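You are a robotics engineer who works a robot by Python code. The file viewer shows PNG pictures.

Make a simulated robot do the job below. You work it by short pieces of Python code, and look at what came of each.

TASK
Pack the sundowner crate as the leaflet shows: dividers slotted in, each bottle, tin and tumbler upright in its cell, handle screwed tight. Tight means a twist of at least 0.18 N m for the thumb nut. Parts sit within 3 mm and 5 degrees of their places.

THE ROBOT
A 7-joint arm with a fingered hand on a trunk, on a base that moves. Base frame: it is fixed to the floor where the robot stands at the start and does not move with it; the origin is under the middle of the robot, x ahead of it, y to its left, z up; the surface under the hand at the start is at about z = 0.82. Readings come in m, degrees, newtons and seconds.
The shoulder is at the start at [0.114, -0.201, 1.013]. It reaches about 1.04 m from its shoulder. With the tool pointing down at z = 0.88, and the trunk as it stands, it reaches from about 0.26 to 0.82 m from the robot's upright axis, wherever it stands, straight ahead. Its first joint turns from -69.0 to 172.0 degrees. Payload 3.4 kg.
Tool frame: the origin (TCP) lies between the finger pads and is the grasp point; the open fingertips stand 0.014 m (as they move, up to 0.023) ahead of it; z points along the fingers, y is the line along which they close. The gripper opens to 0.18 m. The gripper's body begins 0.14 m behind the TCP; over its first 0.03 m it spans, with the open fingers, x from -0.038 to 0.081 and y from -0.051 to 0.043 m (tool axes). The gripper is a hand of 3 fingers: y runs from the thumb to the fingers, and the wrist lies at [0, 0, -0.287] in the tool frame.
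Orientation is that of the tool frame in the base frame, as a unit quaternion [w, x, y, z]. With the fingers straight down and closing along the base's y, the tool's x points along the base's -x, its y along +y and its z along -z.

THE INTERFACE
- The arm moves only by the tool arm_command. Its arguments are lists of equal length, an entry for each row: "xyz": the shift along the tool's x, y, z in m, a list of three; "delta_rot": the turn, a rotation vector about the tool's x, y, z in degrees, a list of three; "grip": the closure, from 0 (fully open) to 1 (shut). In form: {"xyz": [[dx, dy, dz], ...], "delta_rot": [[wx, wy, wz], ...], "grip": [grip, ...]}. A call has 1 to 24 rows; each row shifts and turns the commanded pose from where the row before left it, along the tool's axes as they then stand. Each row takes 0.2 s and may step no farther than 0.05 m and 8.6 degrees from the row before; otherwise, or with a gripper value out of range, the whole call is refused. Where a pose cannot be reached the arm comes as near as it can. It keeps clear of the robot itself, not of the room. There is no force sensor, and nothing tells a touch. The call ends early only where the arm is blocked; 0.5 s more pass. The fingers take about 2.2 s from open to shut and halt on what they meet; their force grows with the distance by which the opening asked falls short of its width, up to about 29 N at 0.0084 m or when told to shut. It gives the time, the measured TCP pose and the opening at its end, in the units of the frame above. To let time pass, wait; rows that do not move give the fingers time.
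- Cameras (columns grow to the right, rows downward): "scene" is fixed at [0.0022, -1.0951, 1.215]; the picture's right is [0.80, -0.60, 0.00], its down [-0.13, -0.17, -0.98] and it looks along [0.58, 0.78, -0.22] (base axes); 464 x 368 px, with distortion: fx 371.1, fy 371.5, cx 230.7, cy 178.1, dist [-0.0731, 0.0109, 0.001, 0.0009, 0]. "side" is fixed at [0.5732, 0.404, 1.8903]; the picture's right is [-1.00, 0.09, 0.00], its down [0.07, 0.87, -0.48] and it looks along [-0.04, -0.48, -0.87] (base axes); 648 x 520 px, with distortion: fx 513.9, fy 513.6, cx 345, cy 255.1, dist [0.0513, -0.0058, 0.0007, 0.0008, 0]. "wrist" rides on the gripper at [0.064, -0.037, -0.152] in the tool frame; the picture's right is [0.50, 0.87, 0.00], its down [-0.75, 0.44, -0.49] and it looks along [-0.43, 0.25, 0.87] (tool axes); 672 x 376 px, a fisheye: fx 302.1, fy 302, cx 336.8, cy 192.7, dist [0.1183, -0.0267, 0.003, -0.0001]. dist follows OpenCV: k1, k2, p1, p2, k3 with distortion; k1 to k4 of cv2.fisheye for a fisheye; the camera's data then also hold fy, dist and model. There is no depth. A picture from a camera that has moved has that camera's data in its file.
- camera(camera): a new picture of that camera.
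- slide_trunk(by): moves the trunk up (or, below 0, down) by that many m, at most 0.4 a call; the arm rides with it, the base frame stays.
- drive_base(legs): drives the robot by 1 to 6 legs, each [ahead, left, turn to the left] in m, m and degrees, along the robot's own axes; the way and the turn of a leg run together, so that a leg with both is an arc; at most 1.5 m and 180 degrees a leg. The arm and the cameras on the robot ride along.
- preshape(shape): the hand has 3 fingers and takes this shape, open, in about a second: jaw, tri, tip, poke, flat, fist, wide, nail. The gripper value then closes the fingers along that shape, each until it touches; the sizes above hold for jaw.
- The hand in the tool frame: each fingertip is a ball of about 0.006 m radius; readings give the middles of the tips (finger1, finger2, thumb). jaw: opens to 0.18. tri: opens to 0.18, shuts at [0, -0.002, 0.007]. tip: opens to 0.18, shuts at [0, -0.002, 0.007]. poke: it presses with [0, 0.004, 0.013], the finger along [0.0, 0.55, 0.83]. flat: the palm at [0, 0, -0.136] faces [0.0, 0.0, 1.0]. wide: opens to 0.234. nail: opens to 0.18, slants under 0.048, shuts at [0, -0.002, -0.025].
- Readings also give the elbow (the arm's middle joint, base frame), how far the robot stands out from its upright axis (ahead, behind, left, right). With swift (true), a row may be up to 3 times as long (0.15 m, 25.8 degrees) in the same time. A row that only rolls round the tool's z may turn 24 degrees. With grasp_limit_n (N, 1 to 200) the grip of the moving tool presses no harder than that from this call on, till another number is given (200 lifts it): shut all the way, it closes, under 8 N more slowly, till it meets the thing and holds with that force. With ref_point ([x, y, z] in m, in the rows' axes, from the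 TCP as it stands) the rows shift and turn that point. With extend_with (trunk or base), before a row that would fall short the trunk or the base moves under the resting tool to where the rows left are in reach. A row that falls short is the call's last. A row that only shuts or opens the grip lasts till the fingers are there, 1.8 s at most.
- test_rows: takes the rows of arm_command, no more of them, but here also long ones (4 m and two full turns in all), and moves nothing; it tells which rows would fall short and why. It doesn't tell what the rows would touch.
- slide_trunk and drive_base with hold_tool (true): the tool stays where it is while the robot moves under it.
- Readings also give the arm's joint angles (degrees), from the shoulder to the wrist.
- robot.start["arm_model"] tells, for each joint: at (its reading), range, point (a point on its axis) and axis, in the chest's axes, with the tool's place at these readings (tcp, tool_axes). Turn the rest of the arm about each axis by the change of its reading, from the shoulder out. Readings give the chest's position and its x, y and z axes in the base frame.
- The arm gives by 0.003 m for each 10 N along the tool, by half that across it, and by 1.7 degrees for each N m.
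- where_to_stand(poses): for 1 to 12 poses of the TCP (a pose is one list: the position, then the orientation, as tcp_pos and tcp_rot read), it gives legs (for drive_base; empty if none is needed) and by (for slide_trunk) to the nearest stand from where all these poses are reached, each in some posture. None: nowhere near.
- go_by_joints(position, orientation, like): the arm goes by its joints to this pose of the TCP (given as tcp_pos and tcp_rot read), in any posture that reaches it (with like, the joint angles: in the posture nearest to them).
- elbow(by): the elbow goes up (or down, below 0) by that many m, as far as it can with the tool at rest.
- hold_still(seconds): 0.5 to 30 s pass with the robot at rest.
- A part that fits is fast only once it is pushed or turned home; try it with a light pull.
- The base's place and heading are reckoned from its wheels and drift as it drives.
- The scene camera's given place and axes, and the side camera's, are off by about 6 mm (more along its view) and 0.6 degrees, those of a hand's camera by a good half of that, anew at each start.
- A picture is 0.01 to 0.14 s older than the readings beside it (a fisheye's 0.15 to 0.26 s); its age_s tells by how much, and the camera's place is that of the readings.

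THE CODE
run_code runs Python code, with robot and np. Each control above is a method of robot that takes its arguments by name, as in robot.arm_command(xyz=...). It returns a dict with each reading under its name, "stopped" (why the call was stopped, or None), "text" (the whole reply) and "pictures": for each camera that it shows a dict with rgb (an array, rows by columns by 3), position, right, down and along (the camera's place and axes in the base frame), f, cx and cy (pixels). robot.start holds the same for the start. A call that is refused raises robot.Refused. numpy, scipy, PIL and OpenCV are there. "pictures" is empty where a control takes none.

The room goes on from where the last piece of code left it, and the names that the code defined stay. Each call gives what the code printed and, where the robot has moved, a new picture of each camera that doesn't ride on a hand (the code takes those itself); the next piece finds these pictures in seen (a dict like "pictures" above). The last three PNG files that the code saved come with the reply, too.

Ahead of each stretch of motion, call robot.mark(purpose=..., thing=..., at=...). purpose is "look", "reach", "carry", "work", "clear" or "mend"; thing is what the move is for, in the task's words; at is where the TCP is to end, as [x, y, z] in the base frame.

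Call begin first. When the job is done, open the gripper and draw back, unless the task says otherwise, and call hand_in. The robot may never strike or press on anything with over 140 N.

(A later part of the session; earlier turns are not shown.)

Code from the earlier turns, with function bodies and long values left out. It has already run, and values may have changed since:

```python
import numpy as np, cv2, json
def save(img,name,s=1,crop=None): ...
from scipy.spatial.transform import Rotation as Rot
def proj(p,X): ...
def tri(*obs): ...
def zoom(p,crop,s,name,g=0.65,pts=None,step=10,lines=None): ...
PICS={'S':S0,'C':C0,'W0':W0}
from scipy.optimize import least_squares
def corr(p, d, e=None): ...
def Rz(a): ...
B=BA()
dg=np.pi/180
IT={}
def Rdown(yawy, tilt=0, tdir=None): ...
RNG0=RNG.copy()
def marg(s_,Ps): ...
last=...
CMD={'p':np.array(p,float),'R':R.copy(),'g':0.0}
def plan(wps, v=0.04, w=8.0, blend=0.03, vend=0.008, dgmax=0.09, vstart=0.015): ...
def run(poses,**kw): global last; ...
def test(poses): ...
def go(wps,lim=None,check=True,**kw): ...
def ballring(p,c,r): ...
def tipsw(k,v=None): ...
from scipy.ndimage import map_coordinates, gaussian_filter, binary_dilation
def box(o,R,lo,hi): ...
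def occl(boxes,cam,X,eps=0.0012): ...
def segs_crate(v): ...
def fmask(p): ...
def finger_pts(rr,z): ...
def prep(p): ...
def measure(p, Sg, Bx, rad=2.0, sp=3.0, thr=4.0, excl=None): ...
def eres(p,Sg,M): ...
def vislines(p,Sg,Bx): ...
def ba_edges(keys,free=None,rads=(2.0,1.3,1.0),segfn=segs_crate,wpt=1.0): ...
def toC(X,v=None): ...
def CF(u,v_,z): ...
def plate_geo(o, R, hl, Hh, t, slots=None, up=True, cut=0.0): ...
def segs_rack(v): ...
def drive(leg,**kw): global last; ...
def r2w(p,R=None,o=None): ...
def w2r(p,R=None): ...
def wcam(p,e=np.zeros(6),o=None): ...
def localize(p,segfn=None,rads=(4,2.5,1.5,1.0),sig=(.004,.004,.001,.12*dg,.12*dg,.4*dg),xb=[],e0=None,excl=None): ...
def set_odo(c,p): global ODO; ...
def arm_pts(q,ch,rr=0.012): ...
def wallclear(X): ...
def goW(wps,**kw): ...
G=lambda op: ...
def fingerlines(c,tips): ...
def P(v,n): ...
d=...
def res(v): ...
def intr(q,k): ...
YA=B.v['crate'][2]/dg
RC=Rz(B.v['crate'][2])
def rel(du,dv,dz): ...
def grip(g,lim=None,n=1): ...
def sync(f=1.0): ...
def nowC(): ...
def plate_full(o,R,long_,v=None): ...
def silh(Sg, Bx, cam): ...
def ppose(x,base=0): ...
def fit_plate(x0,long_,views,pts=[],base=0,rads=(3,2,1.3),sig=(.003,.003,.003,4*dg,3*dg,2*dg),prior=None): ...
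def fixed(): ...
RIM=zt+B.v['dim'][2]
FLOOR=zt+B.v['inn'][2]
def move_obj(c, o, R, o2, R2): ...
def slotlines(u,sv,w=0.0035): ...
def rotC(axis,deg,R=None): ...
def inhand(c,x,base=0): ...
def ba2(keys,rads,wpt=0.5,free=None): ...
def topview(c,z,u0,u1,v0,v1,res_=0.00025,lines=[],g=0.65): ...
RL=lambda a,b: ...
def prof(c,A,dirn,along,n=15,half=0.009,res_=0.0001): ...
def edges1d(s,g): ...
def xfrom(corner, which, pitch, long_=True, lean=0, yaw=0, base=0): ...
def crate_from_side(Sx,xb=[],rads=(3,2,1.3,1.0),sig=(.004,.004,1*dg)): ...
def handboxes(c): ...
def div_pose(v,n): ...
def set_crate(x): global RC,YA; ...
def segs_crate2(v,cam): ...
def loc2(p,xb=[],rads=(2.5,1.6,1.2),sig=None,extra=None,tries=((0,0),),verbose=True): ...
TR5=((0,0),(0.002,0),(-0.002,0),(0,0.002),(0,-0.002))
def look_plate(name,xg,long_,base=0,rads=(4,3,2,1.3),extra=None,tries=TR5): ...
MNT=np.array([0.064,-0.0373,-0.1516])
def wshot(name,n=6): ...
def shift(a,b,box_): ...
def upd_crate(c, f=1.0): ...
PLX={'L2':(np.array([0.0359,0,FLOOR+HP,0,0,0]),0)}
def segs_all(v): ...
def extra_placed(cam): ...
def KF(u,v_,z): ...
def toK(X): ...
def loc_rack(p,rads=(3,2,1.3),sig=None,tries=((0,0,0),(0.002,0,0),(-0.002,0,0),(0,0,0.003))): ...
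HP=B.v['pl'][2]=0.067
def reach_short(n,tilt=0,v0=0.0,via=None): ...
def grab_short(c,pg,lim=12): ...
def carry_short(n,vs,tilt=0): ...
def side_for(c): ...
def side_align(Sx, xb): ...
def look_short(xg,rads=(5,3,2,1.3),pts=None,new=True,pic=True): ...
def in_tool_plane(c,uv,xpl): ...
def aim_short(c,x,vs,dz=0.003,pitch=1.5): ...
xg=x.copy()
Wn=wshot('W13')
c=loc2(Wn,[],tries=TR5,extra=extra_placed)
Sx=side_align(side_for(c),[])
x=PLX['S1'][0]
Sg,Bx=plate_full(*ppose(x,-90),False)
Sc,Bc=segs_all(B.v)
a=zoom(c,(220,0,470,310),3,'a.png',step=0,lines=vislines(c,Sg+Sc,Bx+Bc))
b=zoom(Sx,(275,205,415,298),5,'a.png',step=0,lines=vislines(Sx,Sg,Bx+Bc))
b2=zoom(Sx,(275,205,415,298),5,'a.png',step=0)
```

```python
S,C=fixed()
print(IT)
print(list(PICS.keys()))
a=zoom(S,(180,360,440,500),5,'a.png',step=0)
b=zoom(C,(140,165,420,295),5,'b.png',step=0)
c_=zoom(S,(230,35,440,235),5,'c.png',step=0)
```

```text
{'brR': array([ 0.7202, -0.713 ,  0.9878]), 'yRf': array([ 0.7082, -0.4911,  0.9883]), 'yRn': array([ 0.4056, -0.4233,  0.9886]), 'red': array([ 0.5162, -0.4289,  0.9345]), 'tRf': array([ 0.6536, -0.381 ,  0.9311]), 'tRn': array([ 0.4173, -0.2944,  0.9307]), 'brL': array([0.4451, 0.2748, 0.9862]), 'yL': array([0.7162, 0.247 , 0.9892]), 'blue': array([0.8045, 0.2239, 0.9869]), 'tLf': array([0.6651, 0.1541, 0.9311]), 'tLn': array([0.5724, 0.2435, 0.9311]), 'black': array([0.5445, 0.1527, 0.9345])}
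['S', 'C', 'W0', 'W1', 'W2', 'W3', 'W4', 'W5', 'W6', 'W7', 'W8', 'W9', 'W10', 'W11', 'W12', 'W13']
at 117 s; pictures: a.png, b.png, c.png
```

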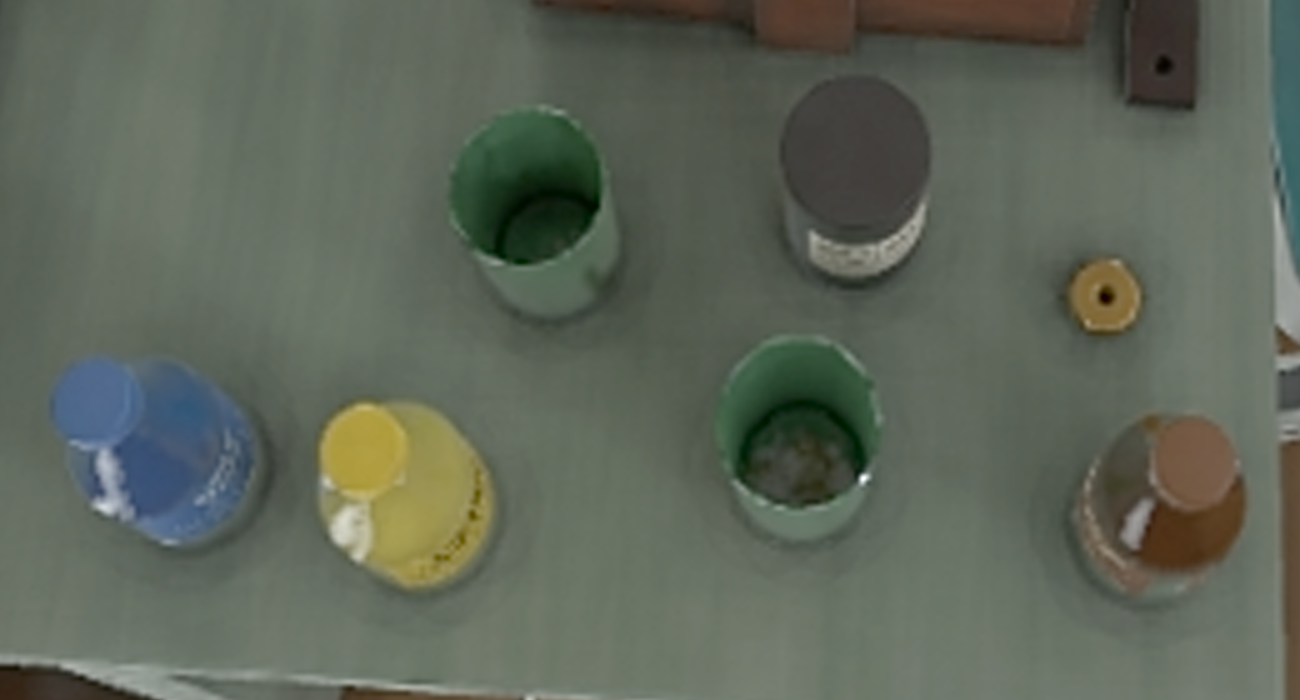

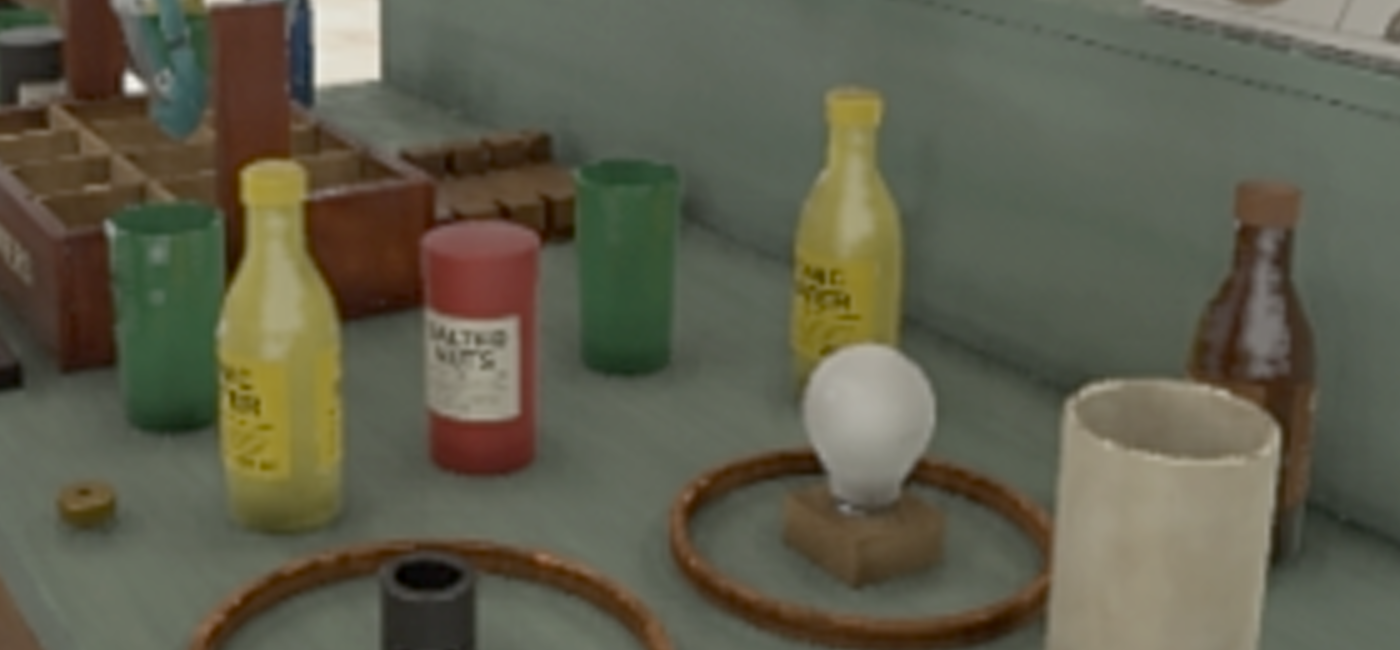

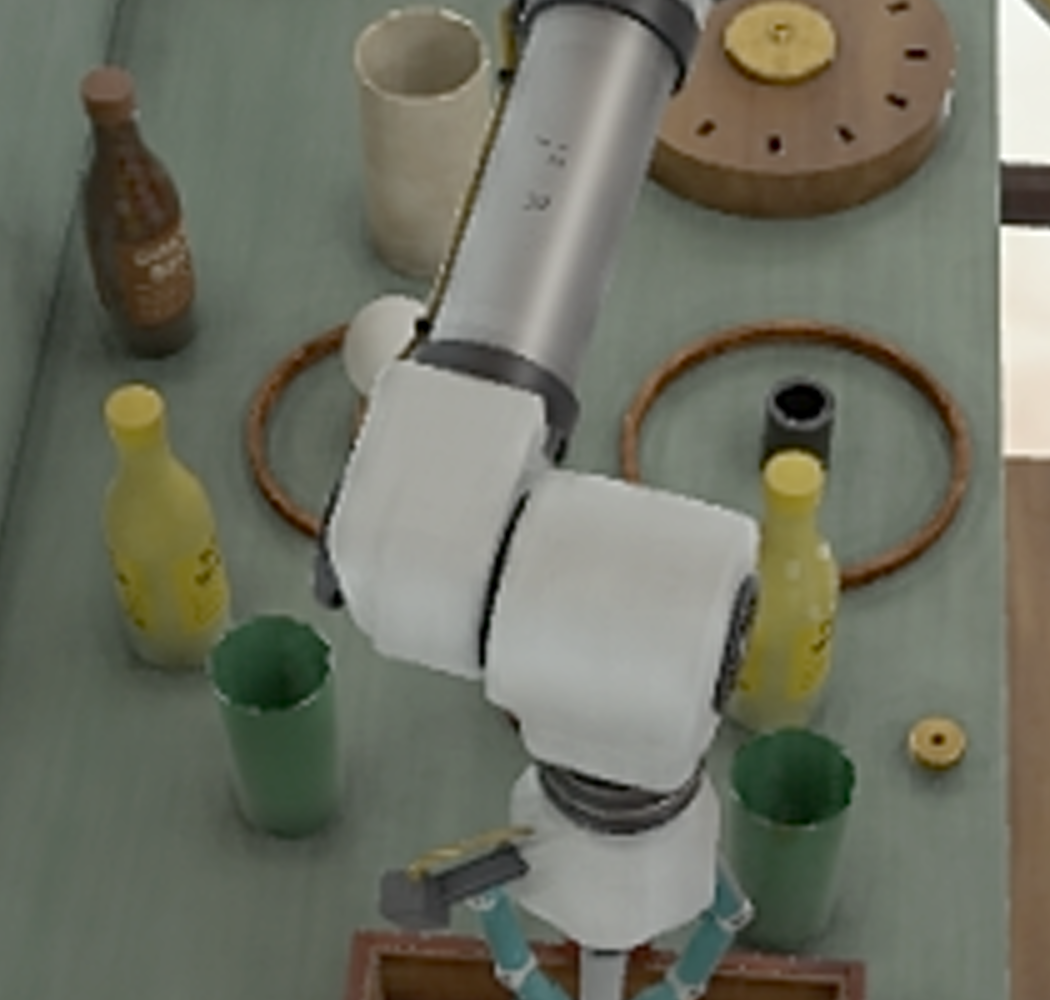

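```python
ZT=float(B.v['zt'][0])
KIND={'tLf':'tum','tLn':'tum','tRf':'tum','tRn':'tum','red':'tin','black':'tin','yL':'bot','yRf':'bot','yRn':'bot','brL':'bot','brR':'bot','blue':'bot'}
SH={'tum':np.array([0.106,0.0235,0.028]),'tin':np.array([0.108,0.0265,0.0275,0.012]),'bot':np.array([0.163,0.027,0.092,0.135,0.0125,0.014,0.015])}
def prof_of(k,s=None):
    s=SH[k] if s is None else s
    if k=='tum': return [(0,s[1]),(s[0],s[2])],[(s[0],s[2],'rim'),(0,s[1],'base')],[(0,0.08,0.97)]
    if k=='tin': return [(0,s[1]),(s[0]-s[3],s[1]),(s[0]-s[3]+1e-4,s[2]),(s[0],s[2])],[(s[0],s[2],'top'),(0,s[1],'base')],[(0,0.05,0.95),(2,0.2,0.8)]
    return [(0,s[1]),(s[2],s[1]),((s[2]+s[3])/2,(s[1]+s[4])/2+0.002),(s[3],s[4]),(s[0]-s[6],s[4]),(s[0]-s[6]+1e-4,s[5]),(s[0],s[5])],[(s[0],s[5],'top'),(0,s[1],'base')],[(0,0.1,0.92),(3,0.2,0.8),(5,0.2,0.8)]
def frame_of(x):
    return np.array(x[:3],float),Rot.from_rotvec([x[3],x[4],0]).as_matrix()
def rev_pts(cp,x,k,s=None,dens=1.0):
    o,R=frame_of(x);pr,ci,si=prof_of(k,s);pr0=prof_of(k)[0];Cl=(cp-o)@R;rho=np.hypot(*Cl[:2]);phi=np.arctan2(Cl[1],Cl[0]);X=[];T=[];tag=[];ok=[]
    for i,f0,f1 in si:
        (z0,r0),(z1,r1)=pr[i],pr[i+1];kk=(r1-r0)/(z1-z0);n=max(2,int((pr0[i+1][0]-pr0[i][0])/0.004*dens));cs=(r0+kk*(Cl[2]-z0))/rho
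        for sg in(1,-1):
            th=phi+sg*np.arccos(np.clip(cs,-1,1));d=np.array([np.cos(th),np.sin(th),0])
            for f in np.linspace(f0,f1,n):
                z=z0+f*(z1-z0);X.append(d*(r0+kk*(z-z0))+[0,0,z]);T.append(d*kk+[0,0,1]);tag.append('sil');ok.append(abs(cs)<0.97)
    for (z,r,t),(z_,r_,t_) in zip(ci,prof_of(k)[1]):
        for th in np.linspace(0,2*np.pi,int(max(24,r_*2*np.pi/0.004)*dens),endpoint=False):
            d=np.array([np.cos(th),np.sin(th),0]);X.append(d*r+[0,0,z]);T.append(np.array([-d[1],d[0],0]));tag.append(t);ok.append(True)
    return o+np.array(X)@R.T,np.array(T)@R.T,np.array(tag),np.array(ok)
def in_rev(P,x,k,s=None,shr=0.0005):
    o,R=frame_of(x);L=(P-o)@R;pr=np.array(prof_of(k,s)[0]);return (L[...,2]>shr)&(L[...,2]<pr[-1,0]-shr)&(np.hypot(L[...,0],L[...,1])<np.interp(L[...,2],pr[:,0],pr[:,1])-shr)
def rev_occl(cp,X,items,me=None):
    D=cp-X;L=np.linalg.norm(D,axis=1)[:,None];D=D/L;t=np.r_[np.arange(0.002,0.05,0.002),np.arange(0.05,0.6,0.005)];P=X[:,None]+D[:,None]*t[None,:,None];o=np.zeros(len(X),bool)
    for n,x in items.items():o|=(in_rev(P,x,KIND[n],shr=0.0004 if n==me else -0.002)&(t[None]<L)).any(1)
    return o
def measure_pts(p,X,T,ok,rad=2.0,thr=4.0):
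    H,Wd=p['rgb'].shape[:2];ss=np.arange(-rad-1.5,rad+1.51,0.25);uv=proj(p,X);d=proj(p,X+T*1e-4)-uv;d/=np.linalg.norm(d,axis=1)[:,None]+1e-12;nn=np.c_[-d[:,1],d[:,0]]
    ok=ok&(uv[:,0]>5)&(uv[:,0]<Wd-6)&(uv[:,1]>5)&(uv[:,1]<H-6)&((X-p['position'])@p['along']>0);iu=np.clip(uv.round().astype(int),0,[Wd-1,H-1]);ok&=~p['mask'][iu[:,1],iu[:,0]]
    I=np.where(ok)[0];out=[]
    if len(I)==0:return np.zeros((0,6))
    uv,nn,d=uv[I],nn[I],d[I];prof=0
    for al in(-1,0,1):
        Q=uv[:,None]+nn[:,None]*ss[None,:,None]+d[:,None]*al*0.8;prof=prof+np.stack([map_coordinates(p['lab'][...,c],[Q[...,1],Q[...,0]],order=1) for c in range(3)],-1)/3
    m=prof.mean(-1,keepdims=True);prof=(prof-m)*2+m*0.8
    sc=np.zeros(prof.shape[:2]);sc[:,2:-2]=np.linalg.norm(prof[:,4:]-prof[:,:-4],axis=-1);sc=gaussian_filter(sc,(0,1.2));pk=(sc>=np.roll(sc,1,1))&(sc>=np.roll(sc,-1,1))&(np.abs(ss)<=rad)[None]
    k=(sc*pk*np.exp(-0.5*(ss/(rad*0.6))**2)).argmax(1)
    for j in range(len(I)):
        kk=k[j]
        if not pk[j,kk] or sc[j,kk]<thr:continue
        y0,y1,y2=sc[j,kk-1:kk+2];s=ss[kk]+0.25*0.5*(y0-y2)/(y0-2*y1+y2-1e-9);out.append([I[j],*(uv[j]+nn[j]*s),*nn[j],min(1,y1/12)])
    return np.array(out).reshape(-1,6)
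def meas_item(p,n,items,Bx,rad,dens=1.0,wb=0.4):
    X,T,tag,ok=rev_pts(p['position'],items[n],KIND[n],dens=dens);ok&=~rev_occl(p['position'],X,items,n)
    if Bx:ok&=~occl(Bx,p['position'],X)
    M=measure_pts(p,X,T,ok,rad);M[tag[M[:,0].astype(int)]=='base',5]*=wb;return M
def res_item(p,x,k,M,s=None,dens=1.0):
    if len(M)==0:return np.zeros(0)
    X=rev_pts(p['position'],x,k,s,dens)[0][M[:,0].astype(int)];return ((proj(p,X)-M[:,1:3])*M[:,3:5]).sum(1)*M[:,5]
def item_pts(p,n,items,Bx=None,x=None):
    it=dict(items)
    if x is not None:it[n]=x
    X,T,tag,ok=rev_pts(p['position'],it[n],KIND[n]);ok&=~rev_occl(p['position'],X,it,n)
    if Bx:ok&=~occl(Bx,p['position'],X)
    return [[a-t*0.0006,a+t*0.0006] for a,t in zip(X[ok],T[ok])]
OB={n:np.r_[(B.v[n][:2] if n in B.v else IT[n][:2]+[0.002,0.005]),ZT,0,0] for n in KIND}
S0=prep(corr(PICS['S'],B.v['dS']));C0=prep(corr(PICS['C'],B.v['dC']))
Ln=lambda p:sum([item_pts(p,n,OB) for n in OB],[])
a=zoom(S0,(180,360,440,500),5,'a.png',step=0,lines=Ln(S0))
b=zoom(C0,(140,165,420,295),5,'b.png',step=0,lines=Ln(C0))
c_=zoom(S0,(230,35,440,235),5,'c.png',step=0,lines=Ln(S0))
```

```text
at 117 s; pictures: a.png, b.png, c.png
```

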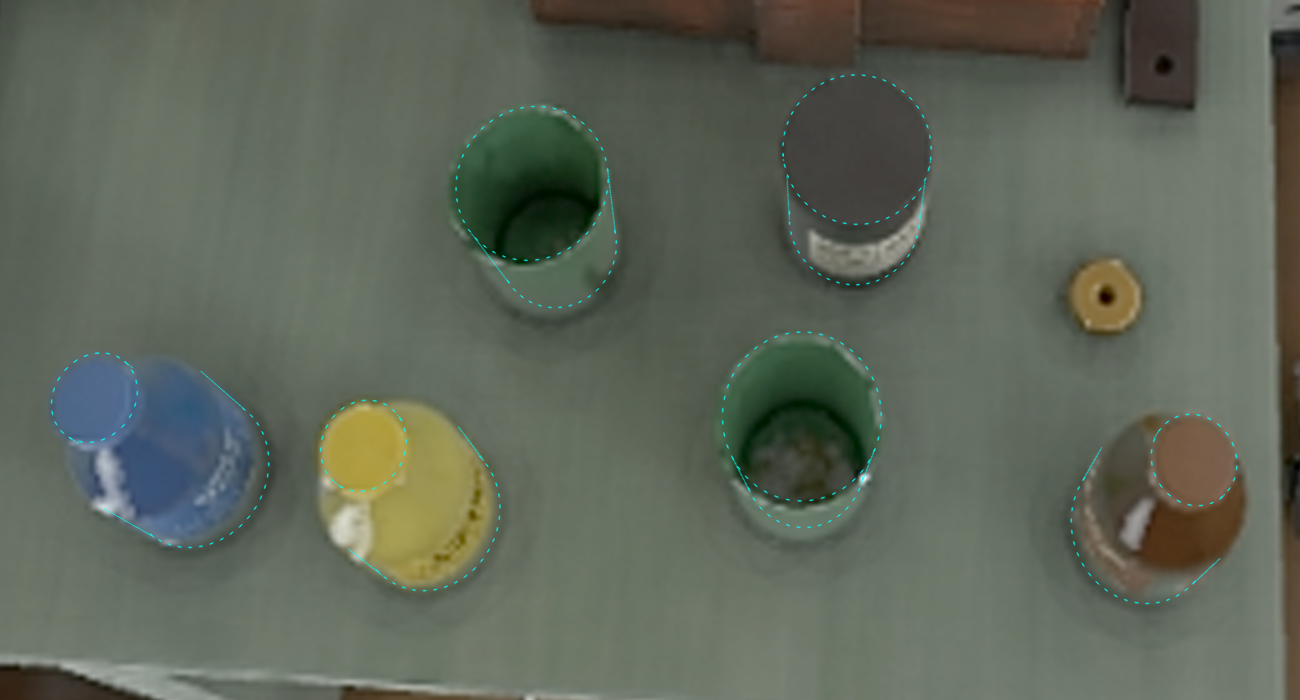

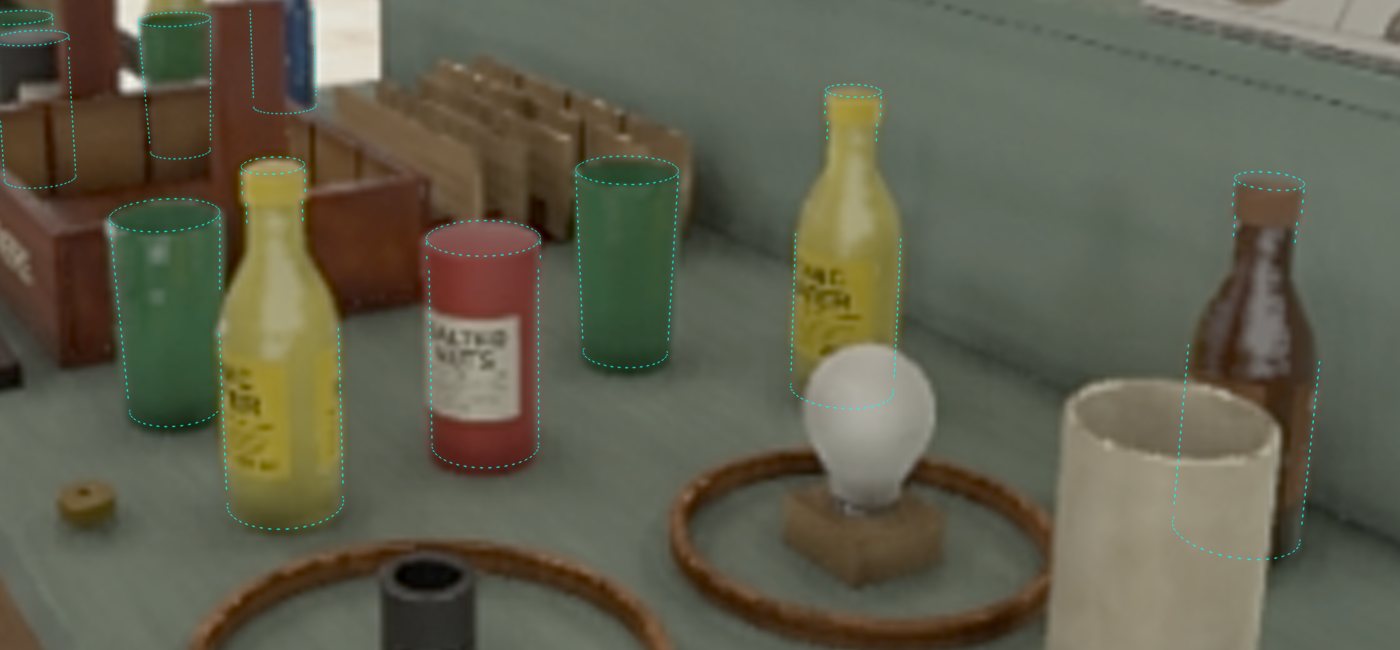

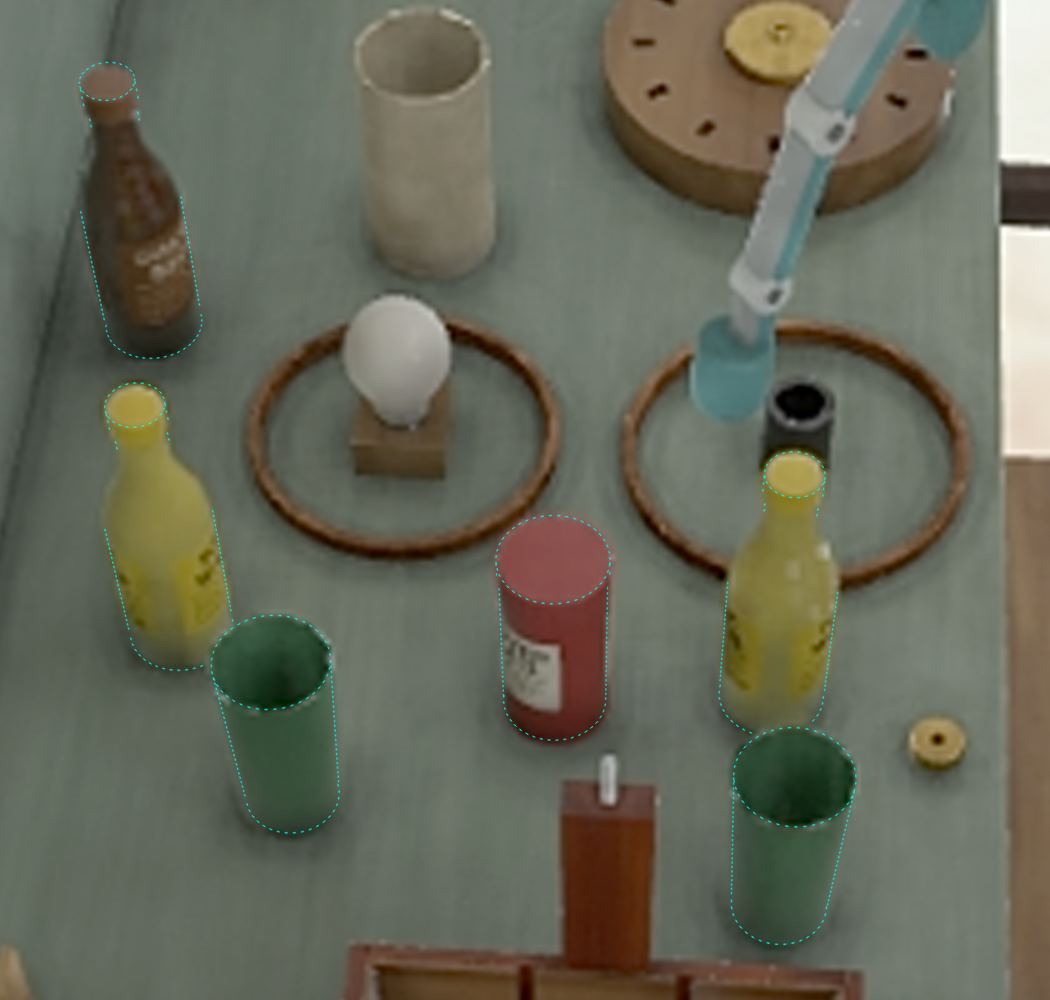

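```python
names=list(OB);RIGHT=['tRf','tRn','red','yRf','yRn','brR']
SH0={k:v.copy() for k,v in SH.items()}
def unpack(z):
    it={n:np.r_[z[3*i:3*i+2],ZT+z[3*i+2],0,0] for i,n in enumerate(names)};j=3*len(names);sh={}
    for k in SH0:sh[k]=z[j:j+len(SH0[k])];j+=len(SH0[k])
    return it,sh,z[j:j+3]
z=np.r_[np.concatenate([np.r_[OB[n][:2],0] for n in names]),np.concatenate([SH0[k] for k in SH0]),0,0,0];z0=z.copy()
sg=np.r_[np.tile([.01,.01,.0005],len(names)),[.005,.003,.003],[.005,.003,.003,.001],[.005,.003,.001,.001,.003,.003,.001],[.003]*3]
Cs=lambda d:dict(C0,position=C0['position']+d)
for rad in(2.0,1.5,1.2):
    it,sh,d=unpack(z)
    Ms=[(0,n,meas_item(S0,n,it,None,rad)) for n in names]+[(1,n,meas_item(Cs(d),n,it,None,rad)) for n in ['tRf','tRn','red','yRn','yRf']]
    def f(z):
        it,sh,d=unpack(z);return np.r_[np.concatenate([res_item([S0,Cs(d)][ci],it[n],KIND[n],M,sh[KIND[n]]) for ci,n,M in Ms])/0.5,(z-z0)/sg]
    z=least_squares(f,z,x_scale=0.001,loss='soft_l1').x
    it,sh,d=unpack(z)
    dz={k:sh[k]-SH[k] for k in SH};SH.update({k:sh[k].copy() for k in sh})
    print(rad,sh,d,f(z).std())
OB=it
for n in names:print(n,OB[n][:3].round(4),toC(OB[n][:3]).round(4))
a=zoom(S0,(180,360,440,500),5,'a.png',step=0,lines=Ln(S0))
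b=zoom(Cs(d),(140,165,420,295),5,'b.png',step=0,lines=Ln(Cs(d)))
```

```text
Traceback (most recent call last):
  File "code111", line 18, in <module>
    print(rad,sh,d,f(z).std())
                   ~^^^
  File "code111", line 14, in f
    it,sh,d=unpack(z);return np.r_[np.concatenate([res_item([S0,Cs(d)][ci],it[n],KIND[n],M,sh[KIND[n]]) for ci,n,M in Ms])/0.5,(z-z0)/sg]
                                                   ~~~~~~~~^^^^^^^^^^^^^^^^^^^^^^^^^^^^^^^^^^^^^^^^^^^^
  File "code110", line 51, in res_item
    X=rev_pts(p['position'],x,k,s,dens)[0][M[:,0].astype(int)];return ((proj(p,X)-M[:,1:3])*M[:,3:5]).sum(1)*M[:,5]
      ~~~~~~~~~~~~~~~~~~~~~~~~~~~~~~~~~~~~^^^^^^^^^^^^^^^^^^^^
IndexError: index 123 is out of bounds for axis 0 with size 123
at 117 s; pictures: none, as the robot has not moved
```

```python
def rev_pts(cp,x,k,s=None,dens=1.0):
    o,R=frame_of(x);pr,ci,si=prof_of(k,s);pr0,ci0,_=prof_of(k,SH0[k]);Cl=(cp-o)@R;rho=np.hypot(*Cl[:2]);phi=np.arctan2(Cl[1],Cl[0]);X=[];T=[];tag=[];ok=[]
    for i,f0,f1 in si:
        (z0,r0),(z1,r1)=pr[i],pr[i+1];kk=(r1-r0)/(z1-z0);n=max(2,int((pr0[i+1][0]-pr0[i][0])/0.004*dens));cs=(r0+kk*(Cl[2]-z0))/rho
        for sg in(1,-1):
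            th=phi+sg*np.arccos(np.clip(cs,-1,1));d=np.array([np.cos(th),np.sin(th),0]);zz=z0+np.linspace(f0,f1,n)*(z1-z0)
            X.append(d*(r0+kk*(zz-z0))[:,None]+zz[:,None]*[0,0,1]);T.append(np.tile(d*kk+[0,0,1],(n,1)));tag+=['sil']*n;ok+=[abs(cs)<0.97]*n
    for (z,r,t),(z_,r_,t_) in zip(ci,ci0):
        th=np.linspace(0,2*np.pi,int(max(24,r_*2*np.pi/0.004)*dens),endpoint=False);d=np.c_[np.cos(th),np.sin(th),0*th]
        X.append(d*r+[0,0,z]);T.append(np.c_[-d[:,1],d[:,0],0*th]);tag+=[t]*len(th);ok+=[True]*len(th)
    return o+np.concatenate(X)@R.T,np.concatenate(T)@R.T,np.array(tag),np.array(ok)
for rad in(1.5,1.2,1.2):
    it,sh,d=unpack(z)
    Ms=[(0,n,meas_item(S0,n,it,None,rad)) for n in names]+[(1,n,meas_item(Cs(d),n,it,None,rad)) for n in ['tRf','tRn','red','yRn','yRf']]
    z=least_squares(f,z,x_scale=0.001,loss='soft_l1').x
    it,sh,d=unpack(z);SH.update({k:sh[k].copy() for k in sh})
    print(rad,sh,d,f(z).std())
OB=it
for n in names:print(n,OB[n][:3].round(4),toC(OB[n][:3]).round(4))
a=zoom(S0,(180,360,440,500),5,'a.png',step=0,lines=Ln(S0))
b=zoom(Cs(d),(140,165,420,295),5,'b.png',step=0,lines=Ln(Cs(d)))
```

```text
1.5 {'tum': array([0.1083, 0.0233, 0.0279]), 'tin': array([0.1108, 0.0264, 0.0281, 0.012 ]), 'bot': array([0.1626, 0.0266, 0.092 , 0.135 , 0.0119, 0.0135, 0.015 ])} [0.0056 0.0077 0.0007] 0.8761820254534464
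1.2 {'tum': array([0.1086, 0.0231, 0.028 ]), 'tin': array([0.111 , 0.0264, 0.0281, 0.012 ]), 'bot': array([0.1628, 0.0266, 0.092 , 0.135 , 0.0118, 0.0135, 0.015 ])} [0.0059 0.0081 0.0009] 0.7559168295198402
1.2 {'tum': array([0.1085, 0.0231, 0.028 ]), 'tin': array([0.111 , 0.0265, 0.0281, 0.012 ]), 'bot': array([0.1627, 0.0266, 0.092 , 0.135 , 0.0118, 0.0135, 0.015 ])} [0.0059 0.0081 0.0009] 0.7492323748475614
tLf [0.6673 0.1613 0.8225] [0.0933 0.2531 0.8225]
tLn [0.5757 0.2498 0.8224] [-0.0112  0.3259  0.8224]
tRf [ 0.6565 -0.376   0.8213] [ 0.1686 -0.2789  0.8213]
tRn [ 0.4201 -0.2883  0.8223] [-0.0788 -0.2302  0.8223]
red [ 0.519  -0.4238  0.8223] [ 0.0405 -0.3482  0.8223]
black [0.5475 0.1594 0.8224] [-0.0246  0.2321  0.8224]
yL [0.7196 0.2551 0.8225] [0.1299 0.3541 0.8225]
yRf [ 0.7109 -0.4872  0.8223] [ 0.2401 -0.3801  0.8223]
yRn [ 0.4074 -0.4195  0.8242] [-0.0703 -0.3617  0.8242]
brL [0.4469 0.2824 0.8224] [-0.1436  0.3374  0.8224]
brR [ 0.7242 -0.7092  0.8223] [ 0.2887 -0.5971  0.8223]
blue [0.8085 0.2315 0.8224] [0.2215 0.345  0.8224]
at 117 s; pictures: a.png, b.png
```

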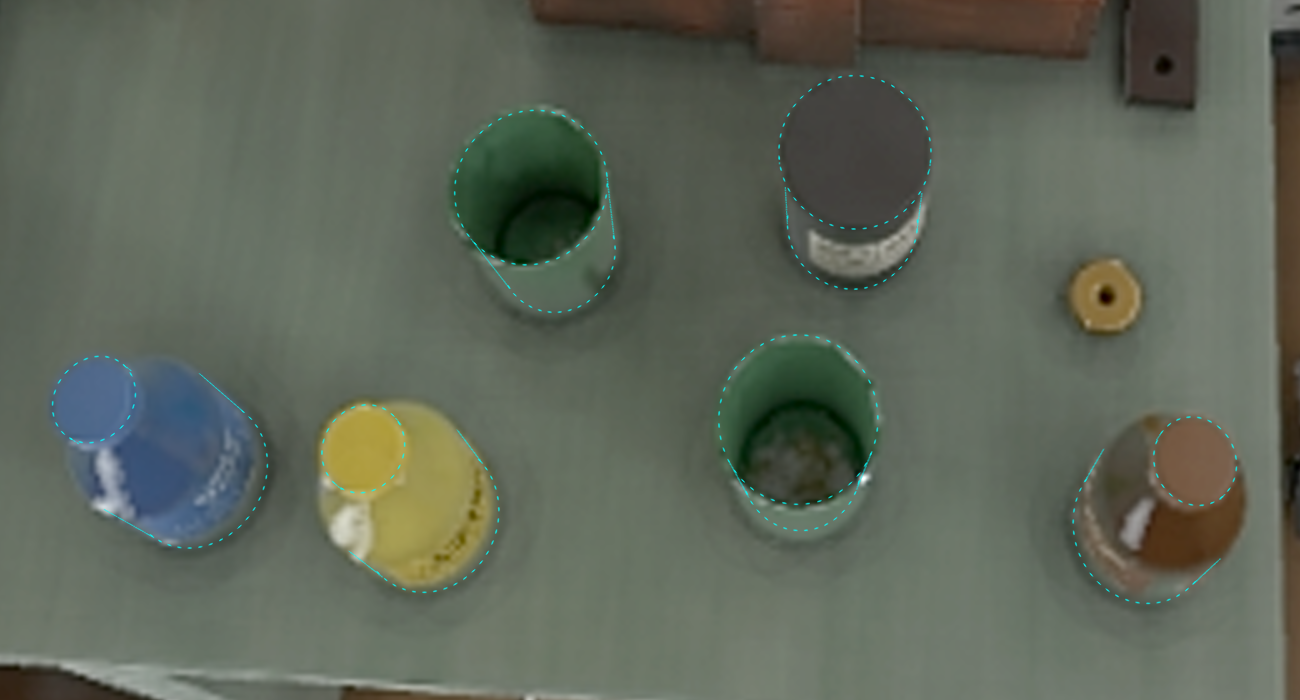

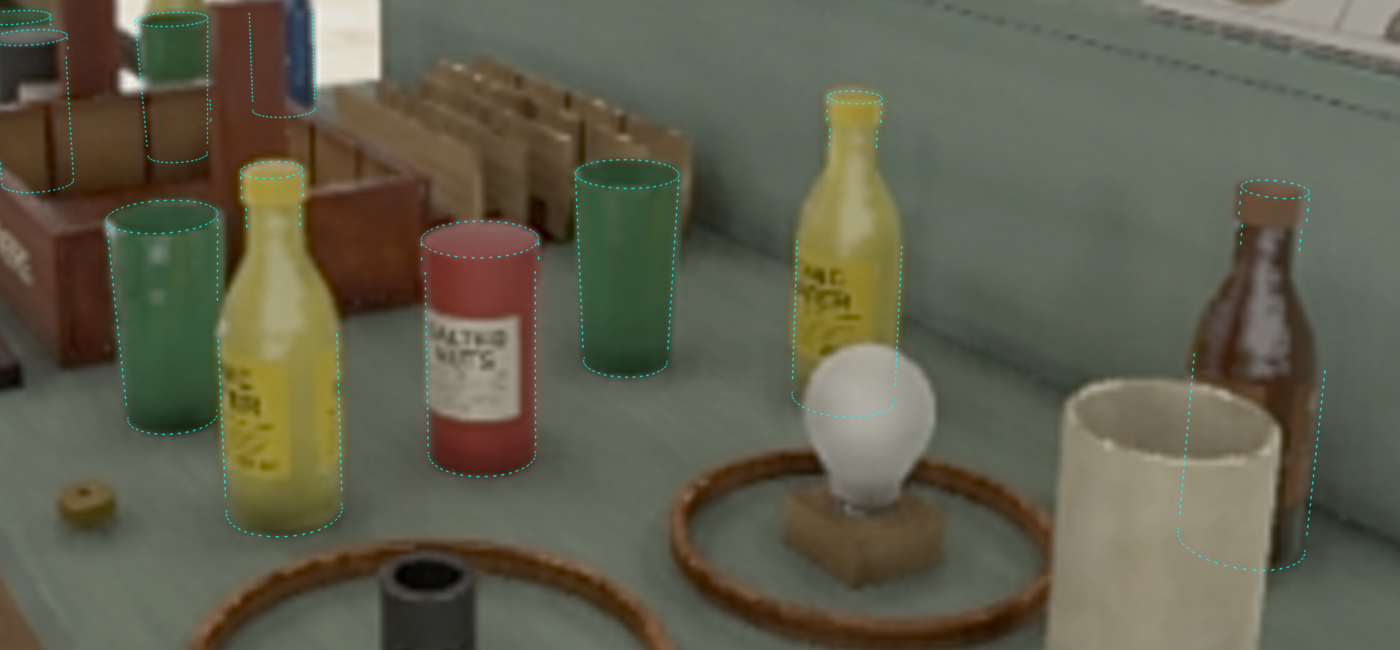

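```python
ZG={'tum':0.926,'tin':0.928,'bot':0.972};ZL={'tum':1.03,'tin':1.03,'bot':1.08}
VS=[0.1078,0.0359,-0.0359,-0.1078];US={'back':0.0716,'mid':0.0,'front':-0.0716}
def ptsI(n): k=KIND[n];return [np.r_[OB[n][:2],ZG[k]],np.r_[OB[n][:2],ZL[k]]]
def ptsC(row,i,k): return [CF(US[row],VS[i],ZG[k]+0.009),CF(US[row],VS[i],ZL[k]+(0.025 if k=='tum' else 0))]
T={n:ptsI(n) for n in names}
for i in range(4):
    T['m%d'%i]=ptsC('mid',i,'tum');T['b%d'%i]=ptsC('back',i,'bot');T['f%d'%i]=ptsC('front',i,'tin' if i<2 else 'bot')
T['bar']=[np.r_[B.v['bar'][:2],0.835],np.r_[B.v['bar'][:2],1.07]];T['barP']=[CF(0,0,1.03),CF(0,0,1.07)]
T['nR']=[np.r_[B.v['nR'][:2],0.83],np.r_[B.v['nR'][:2],1.0]];T['nL']=[np.r_[B.v['nL'][:2],0.83],np.r_[B.v['nL'][:2],1.0]]
T['sR']=[CF(0,-0.154,1.04),CF(0,-0.154,1.08)];T['sL']=[CF(0,0.154,1.04),CF(0,0.154,1.08)]
def table(s): return {n:round(float(np.min(marg(s,P))),0) for n,P in T.items()}
for s in [(0.138,0.0175,0),(0.19,0.05,0),(0.13,0.10,0),(0.08,-0.21,0),(0.03,-0.25,5),(0.1,-0.12,0)]:
    print(s,toC([s[0],s[1],0]).round(3)[:2],table(s))
print(RNG0,last['chest'] if 'chest' in last else last.keys())
```

```text
(0.138, 0.0175, 0) [-0.406  0.027] {'tLf': 25.0, 'tLn': 15.0, 'tRf': 18.0, 'tRn': 1.0, 'red': -3.0, 'black': 28.0, 'yL': -2.0, 'yRf': 13.0, 'yRn': -7.0, 'brL': 9.0, 'brR': -8.0, 'blue': -10.0, 'm0': 31.0, 'b0': 27.0, 'f0': 27.0, 'm1': 29.0, 'b1': 26.0, 'f1': 19.0, 'm2': 24.0, 'b2': 23.0, 'f2': 13.0, 'm3': 20.0, 'b3': 19.0, 'f3': 9.0, 'bar': 8.0, 'barP': 26.0, 'nR': -10.0, 'nL': 17.0, 'sR': 15.0, 'sL': 31.0}
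(0.19, 0.05, 0) [-0.36   0.067] {'tLf': 31.0, 'tLn': 19.0, 'tRf': 15.0, 'tRn': -10.0, 'red': -10.0, 'black': 31.0, 'yL': 15.0, 'yRf': 11.0, 'yRn': -9.0, 'brL': 11.0, 'brR': -10.0, 'blue': 5.0, 'm0': 26.0, 'b0': 28.0, 'f0': 16.0, 'm1': 19.0, 'b1': 25.0, 'f1': 8.0, 'm2': 14.0, 'b2': 21.0, 'f2': 0.0, 'm3': 12.0, 'b3': 16.0, 'f3': -3.0, 'bar': -8.0, 'barP': 18.0, 'nR': -10.0, 'nL': 18.0, 'sR': 10.0, 'sL': 30.0}
(0.13, 0.1, 0) [-0.427  0.107] {'tLf': 30.0, 'tLn': 27.0, 'tRf': 17.0, 'tRn': -10.0, 'red': -10.0, 'black': 34.0, 'yL': 18.0, 'yRf': 12.0, 'yRn': -8.0, 'brL': 20.0, 'brR': -10.0, 'blue': -1.0, 'm0': 28.0, 'b0': 25.0, 'f0': 21.0, 'm1': 25.0, 'b1': 22.0, 'f1': 15.0, 'm2': 20.0, 'b2': 19.0, 'f2': 13.0, 'm3': 16.0, 'b3': 15.0, 'f3': 10.0, 'bar': 3.0, 'barP': 21.0, 'nR': -10.0, 'nL': 29.0, 'sR': 10.0, 'sL': 28.0}
(0.08, -0.21, 0) [-0.427 -0.207] {'tLf': -10.0, 'tLn': -10.0, 'tRf': 25.0, 'tRn': 18.0, 'red': 22.0, 'black': -10.0, 'yL': -10.0, 'yRf': 19.0, 'yRn': 12.0, 'brL': -10.0, 'brR': 15.0, 'blue': -10.0, 'm0': 12.0, 'b0': 8.0, 'f0': 12.0, 'm1': 23.0, 'b1': 21.0, 'f1': 21.0, 'm2': 32.0, 'b2': 27.0, 'f2': 31.0, 'm3': 31.0, 'b3': 27.0, 'f3': 30.0, 'bar': 19.0, 'barP': 28.0, 'nR': -3.0, 'nL': -10.0, 'sR': 28.0, 'sL': 3.0}
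(0.03, -0.25, 5) [-0.47  -0.255] {'tLf': -10.0, 'tLn': -10.0, 'tRf': 24.0, 'tRn': 26.0, 'red': 23.0, 'black': -10.0, 'yL': -10.0, 'yRf': 18.0, 'yRn': 17.0, 'brL': -10.0, 'brR': 11.0, 'blue': -10.0, 'm0': 9.0, 'b0': -3.0, 'f0': 11.0, 'm1': 22.0, 'b1': 18.0, 'f1': 22.0, 'm2': 30.0, 'b2': 25.0, 'f2': 29.0, 'm3': 30.0, 'b3': 25.0, 'f3': 30.0, 'bar': 21.0, 'barP': 26.0, 'nR': 6.0, 'nL': -10.0, 'sR': 27.0, 'sL': -6.0}
(0.1, -0.12, 0) [-0.422 -0.115] {'tLf': -6.0, 'tLn': -10.0, 'tRf': 23.0, 'tRn': 11.0, 'red': 18.0, 'black': 8.0, 'yL': -10.0, 'yRf': 17.0, 'yRn': 9.0, 'brL': -10.0, 'brR': 3.0, 'blue': -10.0, 'm0': 26.0, 'b0': 24.0, 'f0': 24.0, 'm1': 32.0, 'b1': 28.0, 'f1': 33.0, 'm2': 31.0, 'b2': 27.0, 'f2': 29.0, 'm3': 28.0, 'b3': 25.0, 'f3': 22.0, 'bar': 26.0, 'barP': 31.0, 'nR': -6.0, 'nL': -1.0, 'sR': 25.0, 'sL': 19.0}
[[ -66.  170.]
 [ -23.  147.]
 [-147.  147.]
 [   2.  144.]
 [-164.  164.]
 [-115.  115.]
 [-172.  172.]] dict_keys(['stopped', 'text', 'time', 'tcp_pos', 'tcp_rot', 'opening', 'shape', 'fingertips', 'joint angles', 'elbow', "joints allow a turn about the tool's z of", 'trunk travel left (down, up)', 'robot x, y, heading', 'stands out', 'chest position', 'chest axes', 'pictures'])
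at 117 s; pictures: none, as the robot has not moved
```

```python
def legclear(s):
    # distance from base rectangle to table leg
    P=np.array([[x,y,0] for x in(0.41,0.44,0.47) for y in(0.324,0.35,0.38)]);L=(P-[s[0],s[1],0])@Rz(s[2]*dg)
    return np.hypot(np.maximum(np.abs(L[:,0])-0.26,0),np.maximum(np.abs(L[:,1])-0.24,0)).min()
def search(keys,hs=(-10,-5,0,5,10,15,20,25),top=4):
    P=np.concatenate([T[k] for k in keys]);out=[]
    for h in hs:
        b=[]
        for x in np.arange(-0.15,0.26,0.01):
            for y in np.arange(-0.35,0.25,0.01):
                if toC([x,y,0])[0]>-0.36 or legclear((x,y,h))<0.035:continue
                b.append((float(np.min(marg((x,y,h),P))),round(x,2),round(y,2),h,round(legclear((x,y,h)),3)))
        out.append(max(b))
    return out
for keys in (['blue','b3','yL','f3','brL','f2','black','f1'],['tRf','tRn','m2','m3','yRf','yRn','brR','b0','b1','b2'],['red','f0','bar','barP','nR','nL','sR','sL'],['red','f0','bar','barP','nR','sR']):
    print(keys);[print('  ',o) for o in search(keys)]
```

```text
['blue', 'b3', 'yL', 'f3', 'brL', 'f2', 'black', 'f1']
   (-6.173112908927024, np.float64(0.19), np.float64(0.08), -10, np.float64(0.038))
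   (2.4107518857627155, np.float64(0.1), np.float64(0.24), -5, np.float64(0.037))
   (5.69948634272613, np.float64(0.11), np.float64(0.19), 0, np.float64(0.04))
   (6.219786236950508, np.float64(0.13), np.float64(0.11), 5, np.float64(0.038))
   (4.260516699930909, np.float64(0.12), np.float64(0.07), 10, np.float64(0.07))
   (1.1452733942482576, np.float64(0.11), np.float64(0.04), 15, np.float64(0.103))
   (-2.3187670575890085, np.float64(0.1), np.float64(0.03), 20, np.float64(0.132))
   (-3.0474681141281916, np.float64(0.07), np.float64(0.01), 25, np.float64(0.181))
['tRf', 'tRn', 'm2', 'm3', 'yRf', 'yRn', 'brR', 'b0', 'b1', 'b2']
   (9.469624233372363, np.float64(0.13), np.float64(-0.15), -10, np.float64(0.275))
   (10.738668222180092, np.float64(0.11), np.float64(-0.17), -5, np.float64(0.278))
   (12.03044378831052, np.float64(0.08), np.float64(-0.19), 0, np.float64(0.283))
   (10.90704661215845, np.float64(0.07), np.float64(-0.22), 5, np.float64(0.3))
   (11.713458424575517, np.float64(0.04), np.float64(-0.24), 10, np.float64(0.323))
   (11.715208225990532, np.float64(0.03), np.float64(-0.27), 15, np.float64(0.351))
   (10.533855983217649, np.float64(0.02), np.float64(-0.28), 20, np.float64(0.368))
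   (9.526890496517417, np.float64(0.0), np.float64(-0.29), 25, np.float64(0.398))
['red', 'f0', 'bar', 'barP', 'nR', 'nL', 'sR', 'sL']
   (19.060595617164836, np.float64(-0.06), np.float64(0.1), -10, np.float64(0.175))
   (18.58199018037837, np.float64(-0.09), np.float64(0.07), -5, np.float64(0.223))
   (17.417128034883365, np.float64(-0.09), np.float64(0.02), 0, np.float64(0.248))
   (15.87786873475983, np.float64(-0.1), np.float64(-0.03), 5, np.float64(0.287))
   (14.516327772990302, np.float64(-0.08), np.float64(-0.09), 10, np.float64(0.306))
   (11.785905876959275, np.float64(-0.1), np.float64(-0.12), 15, np.float64(0.352))
   (9.25522475136566, np.float64(-0.1), np.float64(-0.17), 20, np.float64(0.391))
   (7.063971175932253, np.float64(-0.08), np.float64(-0.22), 25, np.float64(0.417))
['red', 'f0', 'bar', 'barP', 'nR', 'sR']
   (22.218425717354243, np.float64(-0.06), np.float64(-0.03), -10, np.float64(0.237))
   (21.846487034623152, np.float64(-0.09), np.float64(-0.06), -5, np.float64(0.277))
   (21.52518719744269, np.float64(-0.1), np.float64(-0.1), 0, np.float64(0.31))
   (21.18635871799952, np.float64(-0.11), np.float64(-0.14), 5, np.float64(0.347))
   (20.505663726065972, np.float64(-0.12), np.float64(-0.18), 10, np.float64(0.386))
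   (20.00463920062881, np.float64(-0.12), np.float64(-0.22), 15, np.float64(0.42))
   (18.57963590295227, np.float64(-0.14), np.float64(-0.22), 20, np.float64(0.451))
   (17.81198510597928, np.float64(-0.15), np.float64(-0.26), 25, np.float64(0.497))
at 117 s; pictures: none, as the robot has not moved
```

```python
bulb=tri((S0,(309.6,104.5)),(C0,(313.7,246.5)));beige=tri((S0,(314,46)),(C0,(373.8,248.5)));sock=tri((S0,(389.6,115)),(C0,(225,279.5)))
print(bulb,beige,sock,toC(bulb[0]),toC(beige[0]),toC(sock[0]))
for n in OB:OB[n][2]=ZT
def sd_box(P,lo,hi):
    d=np.maximum(np.array(lo)-P,P-np.array(hi));return np.linalg.norm(np.maximum(d,0),axis=-1)+np.minimum(d.max(-1),0)
def sd_cyl(P,c,r,z1):
    d=np.stack([np.hypot(P[...,0]-c[0],P[...,1]-c[1])-r,P[...,2]-z1],-1);return np.linalg.norm(np.maximum(d,0),axis=-1)+np.minimum(d.max(-1),0)
def sd_item(P,x,k):
    pr=np.array(prof_of(k)[0]);zs=np.linspace(0.02,pr[-1,0],12);return np.min([sd_cyl(P,x,np.interp(z_-0.005,pr[:,0],pr[:,1]) if z_<pr[-1,0] else pr[-1,1],x[2]+z_) for z_ in zs],axis=0)
BARON=False
def obstacles(P,skip=()):
    L=(P-CF(0,0,0))@RC;D={}
    for n,x in OB.items():
        if n not in skip:D[n]=sd_item(P,x,KIND[n])
    D['crate']=sd_box(L,[-0.1167,-0.1527,0],[0.1167,0.1527,RIM]);A=L.copy();A[...,1]=np.abs(A[...,1])
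    D['post']=sd_box(A,[-0.0195,0.1453,0],[0.0195,0.1626,1.019]);D['stud']=sd_cyl(A,[0,0.154],0.003,1.045)
    D['rack']=sd_box(L,[0.15,-0.09,0],[0.335,0.09,0.86]);D['wall']=sd_box(L,[0.346,-2,0],[1,2,1.034])
    D['leaflet']=np.where(L[...,2]>1.0,(0.353+(L[...,2]-1.034)*0.573-L[...,0])*0.868,1);D['table']=P[...,2]-ZT
    D['bulb']=sd_cyl(P,bulb[0],0.04,bulb[0][2]+0.035);D['beige']=sd_cyl(P,beige[0],0.045,beige[0][2]+0.003);D['socket']=sd_cyl(P,sock[0],0.02,sock[0][2])
    if BARON:D['bar']=sd_box(L,[-0.015,-0.172,1.019],[0.015,0.172,1.032])
    return {k:v for k,v in D.items() if k not in skip}
def hand_sph(op):
    rr=(op+0.012)/2;F=finger_pts(rr,0.007);out=[]
    for a in(-90,30,150):
        d=np.array([np.cos(a*dg),np.sin(a*dg),0])
        for i,r_ in enumerate((0.009,0.008,0.0065)):
            for t in np.linspace(0,1,7):q=F[i]*(1-t)+F[i+1]*t;out.append(np.r_[d*q[0]+[0,0,q[1]],r_])
    for a in np.arange(0,360,30):out+=[np.r_[0.04*np.cos(a*dg),0.04*np.sin(a*dg),z_,0.012] for z_ in(-0.148,-0.18)]
    out+=[np.r_[0,0,-0.148,0.012]]+[np.r_[MNT+np.array([0.5,0.87,0])*t+[0,0,-0.008],0.02] for t in(-0.02,0,0.02)]
    return np.array(out)
def held_sph(k,hg):
    pr=np.array(prof_of(k)[0]);out=[]
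    for z_ in np.linspace(0.003,pr[-1,0]-0.003,9):
        r_=np.interp(z_,pr[:,0],pr[:,1])-0.003
        out+=[np.r_[r_*np.cos(a),r_*np.sin(a),0.007+hg-z_,0.003] for a in np.arange(0,6.28,0.3927)]
    return np.array(out)
def clearance(ps,held=None,op=None,skip=(),skipheld=('table',),top=5,world=False):
    res={};ps=[(CMD['p'],CMD['R'],CMD['g'])]+list(ps) if not world else list(ps);fine=[]
    for a,b in zip(ps[:-1],ps[1:]):fine+=[(a[0]*(1-t)+b[0]*t,b[1] if t>.5 else a[1],b[2]) for t in(0.25,0.5,0.75,1)]
    for i,(p_,R_,g) in enumerate(fine):
        if not world:p_,R_=r2w(p_,R_)
        for nm,Sp,sk in [('hand',hand_sph(op if op is not None else 0.18*(1-g)),())]+([('load',held,skipheld)] if held is not None else []):
            for k,d in obstacles(p_+Sp[:,:3]@R_.T,tuple(skip)+tuple(sk)).items():
                m=(d-Sp[:,3]).min()
                if m<res.get((nm,k),(9,))[0]:res[(nm,k)]=(m,i//4)
    o=sorted(res.items(),key=lambda a:a[1][0])[:top];print(len(ps)-1,'rows; clearance mm:',[(k[0]+'-'+k[1],round(v[0]*1e3),'row%d'%v[1]) for k,v in o]);return o[0][1][0]
def planW(wps,**kw):
    out=[]
    for wp in wps:
        wp=list(wp)+[None]*(3-len(wp))
        if wp[1] is None: wp[0]=w2r(wp[0])
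        else: wp[0],wp[1]=w2r(wp[0],wp[1])
        out.append(tuple(wp))
    return plan(out,**kw)
def goC(wps,held=None,op=None,skip=(),skipheld=('table',),minc=0.005,dry=False,lim=None,**kw):
    ps=planW(wps,**kw);m=clearance(ps,held,op,skip,skipheld);t=test(ps)
    if not t.startswith('every row is in reach'):print(t);raise RuntimeError('would fall short')
    if dry:print(t);return ps
    if m<minc:raise RuntimeError('too close')
    return run(ps,**({} if lim is None else {'grasp_limit_n':lim}))
Rp=lambda psi:Rdown(YA+psi)
HG={'tum':0.0975,'tin':0.098,'bot':0.1425};OPN={'tum':0.078,'tin':0.078,'bot':0.05};OPH={'tum':0.055,'tin':0.055,'bot':0.024}
def hover(n,dz=0.02):return np.r_[OB[n][:2],ZT+SH[KIND[n]][0]+0.013+dz]
ps=goC([(CF(0.012,-0.06,0.975),None,None,0.02),(CF(0.11,0.04,1.0),Rp(-120),G(0.05)),(CF(0.11,0.2,1.0),Rp(-150),G(0.078)),(hover('tLf',0.045),),(hover('tLf'),None,None,0.015)],dry=True,dgmax=0.06)
```

```text
(array([ 0.5855, -0.6145,  0.8863]), [0.0001, 0.0001]) (array([ 0.5618, -0.7711,  0.9411]), [0.0001, 0.0001]) (array([ 0.374 , -0.58  ,  0.8641]), [0.0006, 0.0006]) [ 0.1366 -0.5258  0.8863] [ 0.1383 -0.6841  0.9411] [-0.0777 -0.5255  0.8641]
14 rows; clearance mm: [('hand-tLf', 25, 'row13'), ('hand-post', 30, 'row8'), ('hand-stud', 32, 'row8'), ('hand-crate', 38, 'row0'), ('hand-yL', 52, 'row13')]
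every row is in reach
fingertips at the last pose, as now bent (base frame): [[0.665, 0.143, 0.957], [0.656, 0.169, 0.957], [0.685, 0.166, 0.957]]
at 117 s; pictures: scene, side
```

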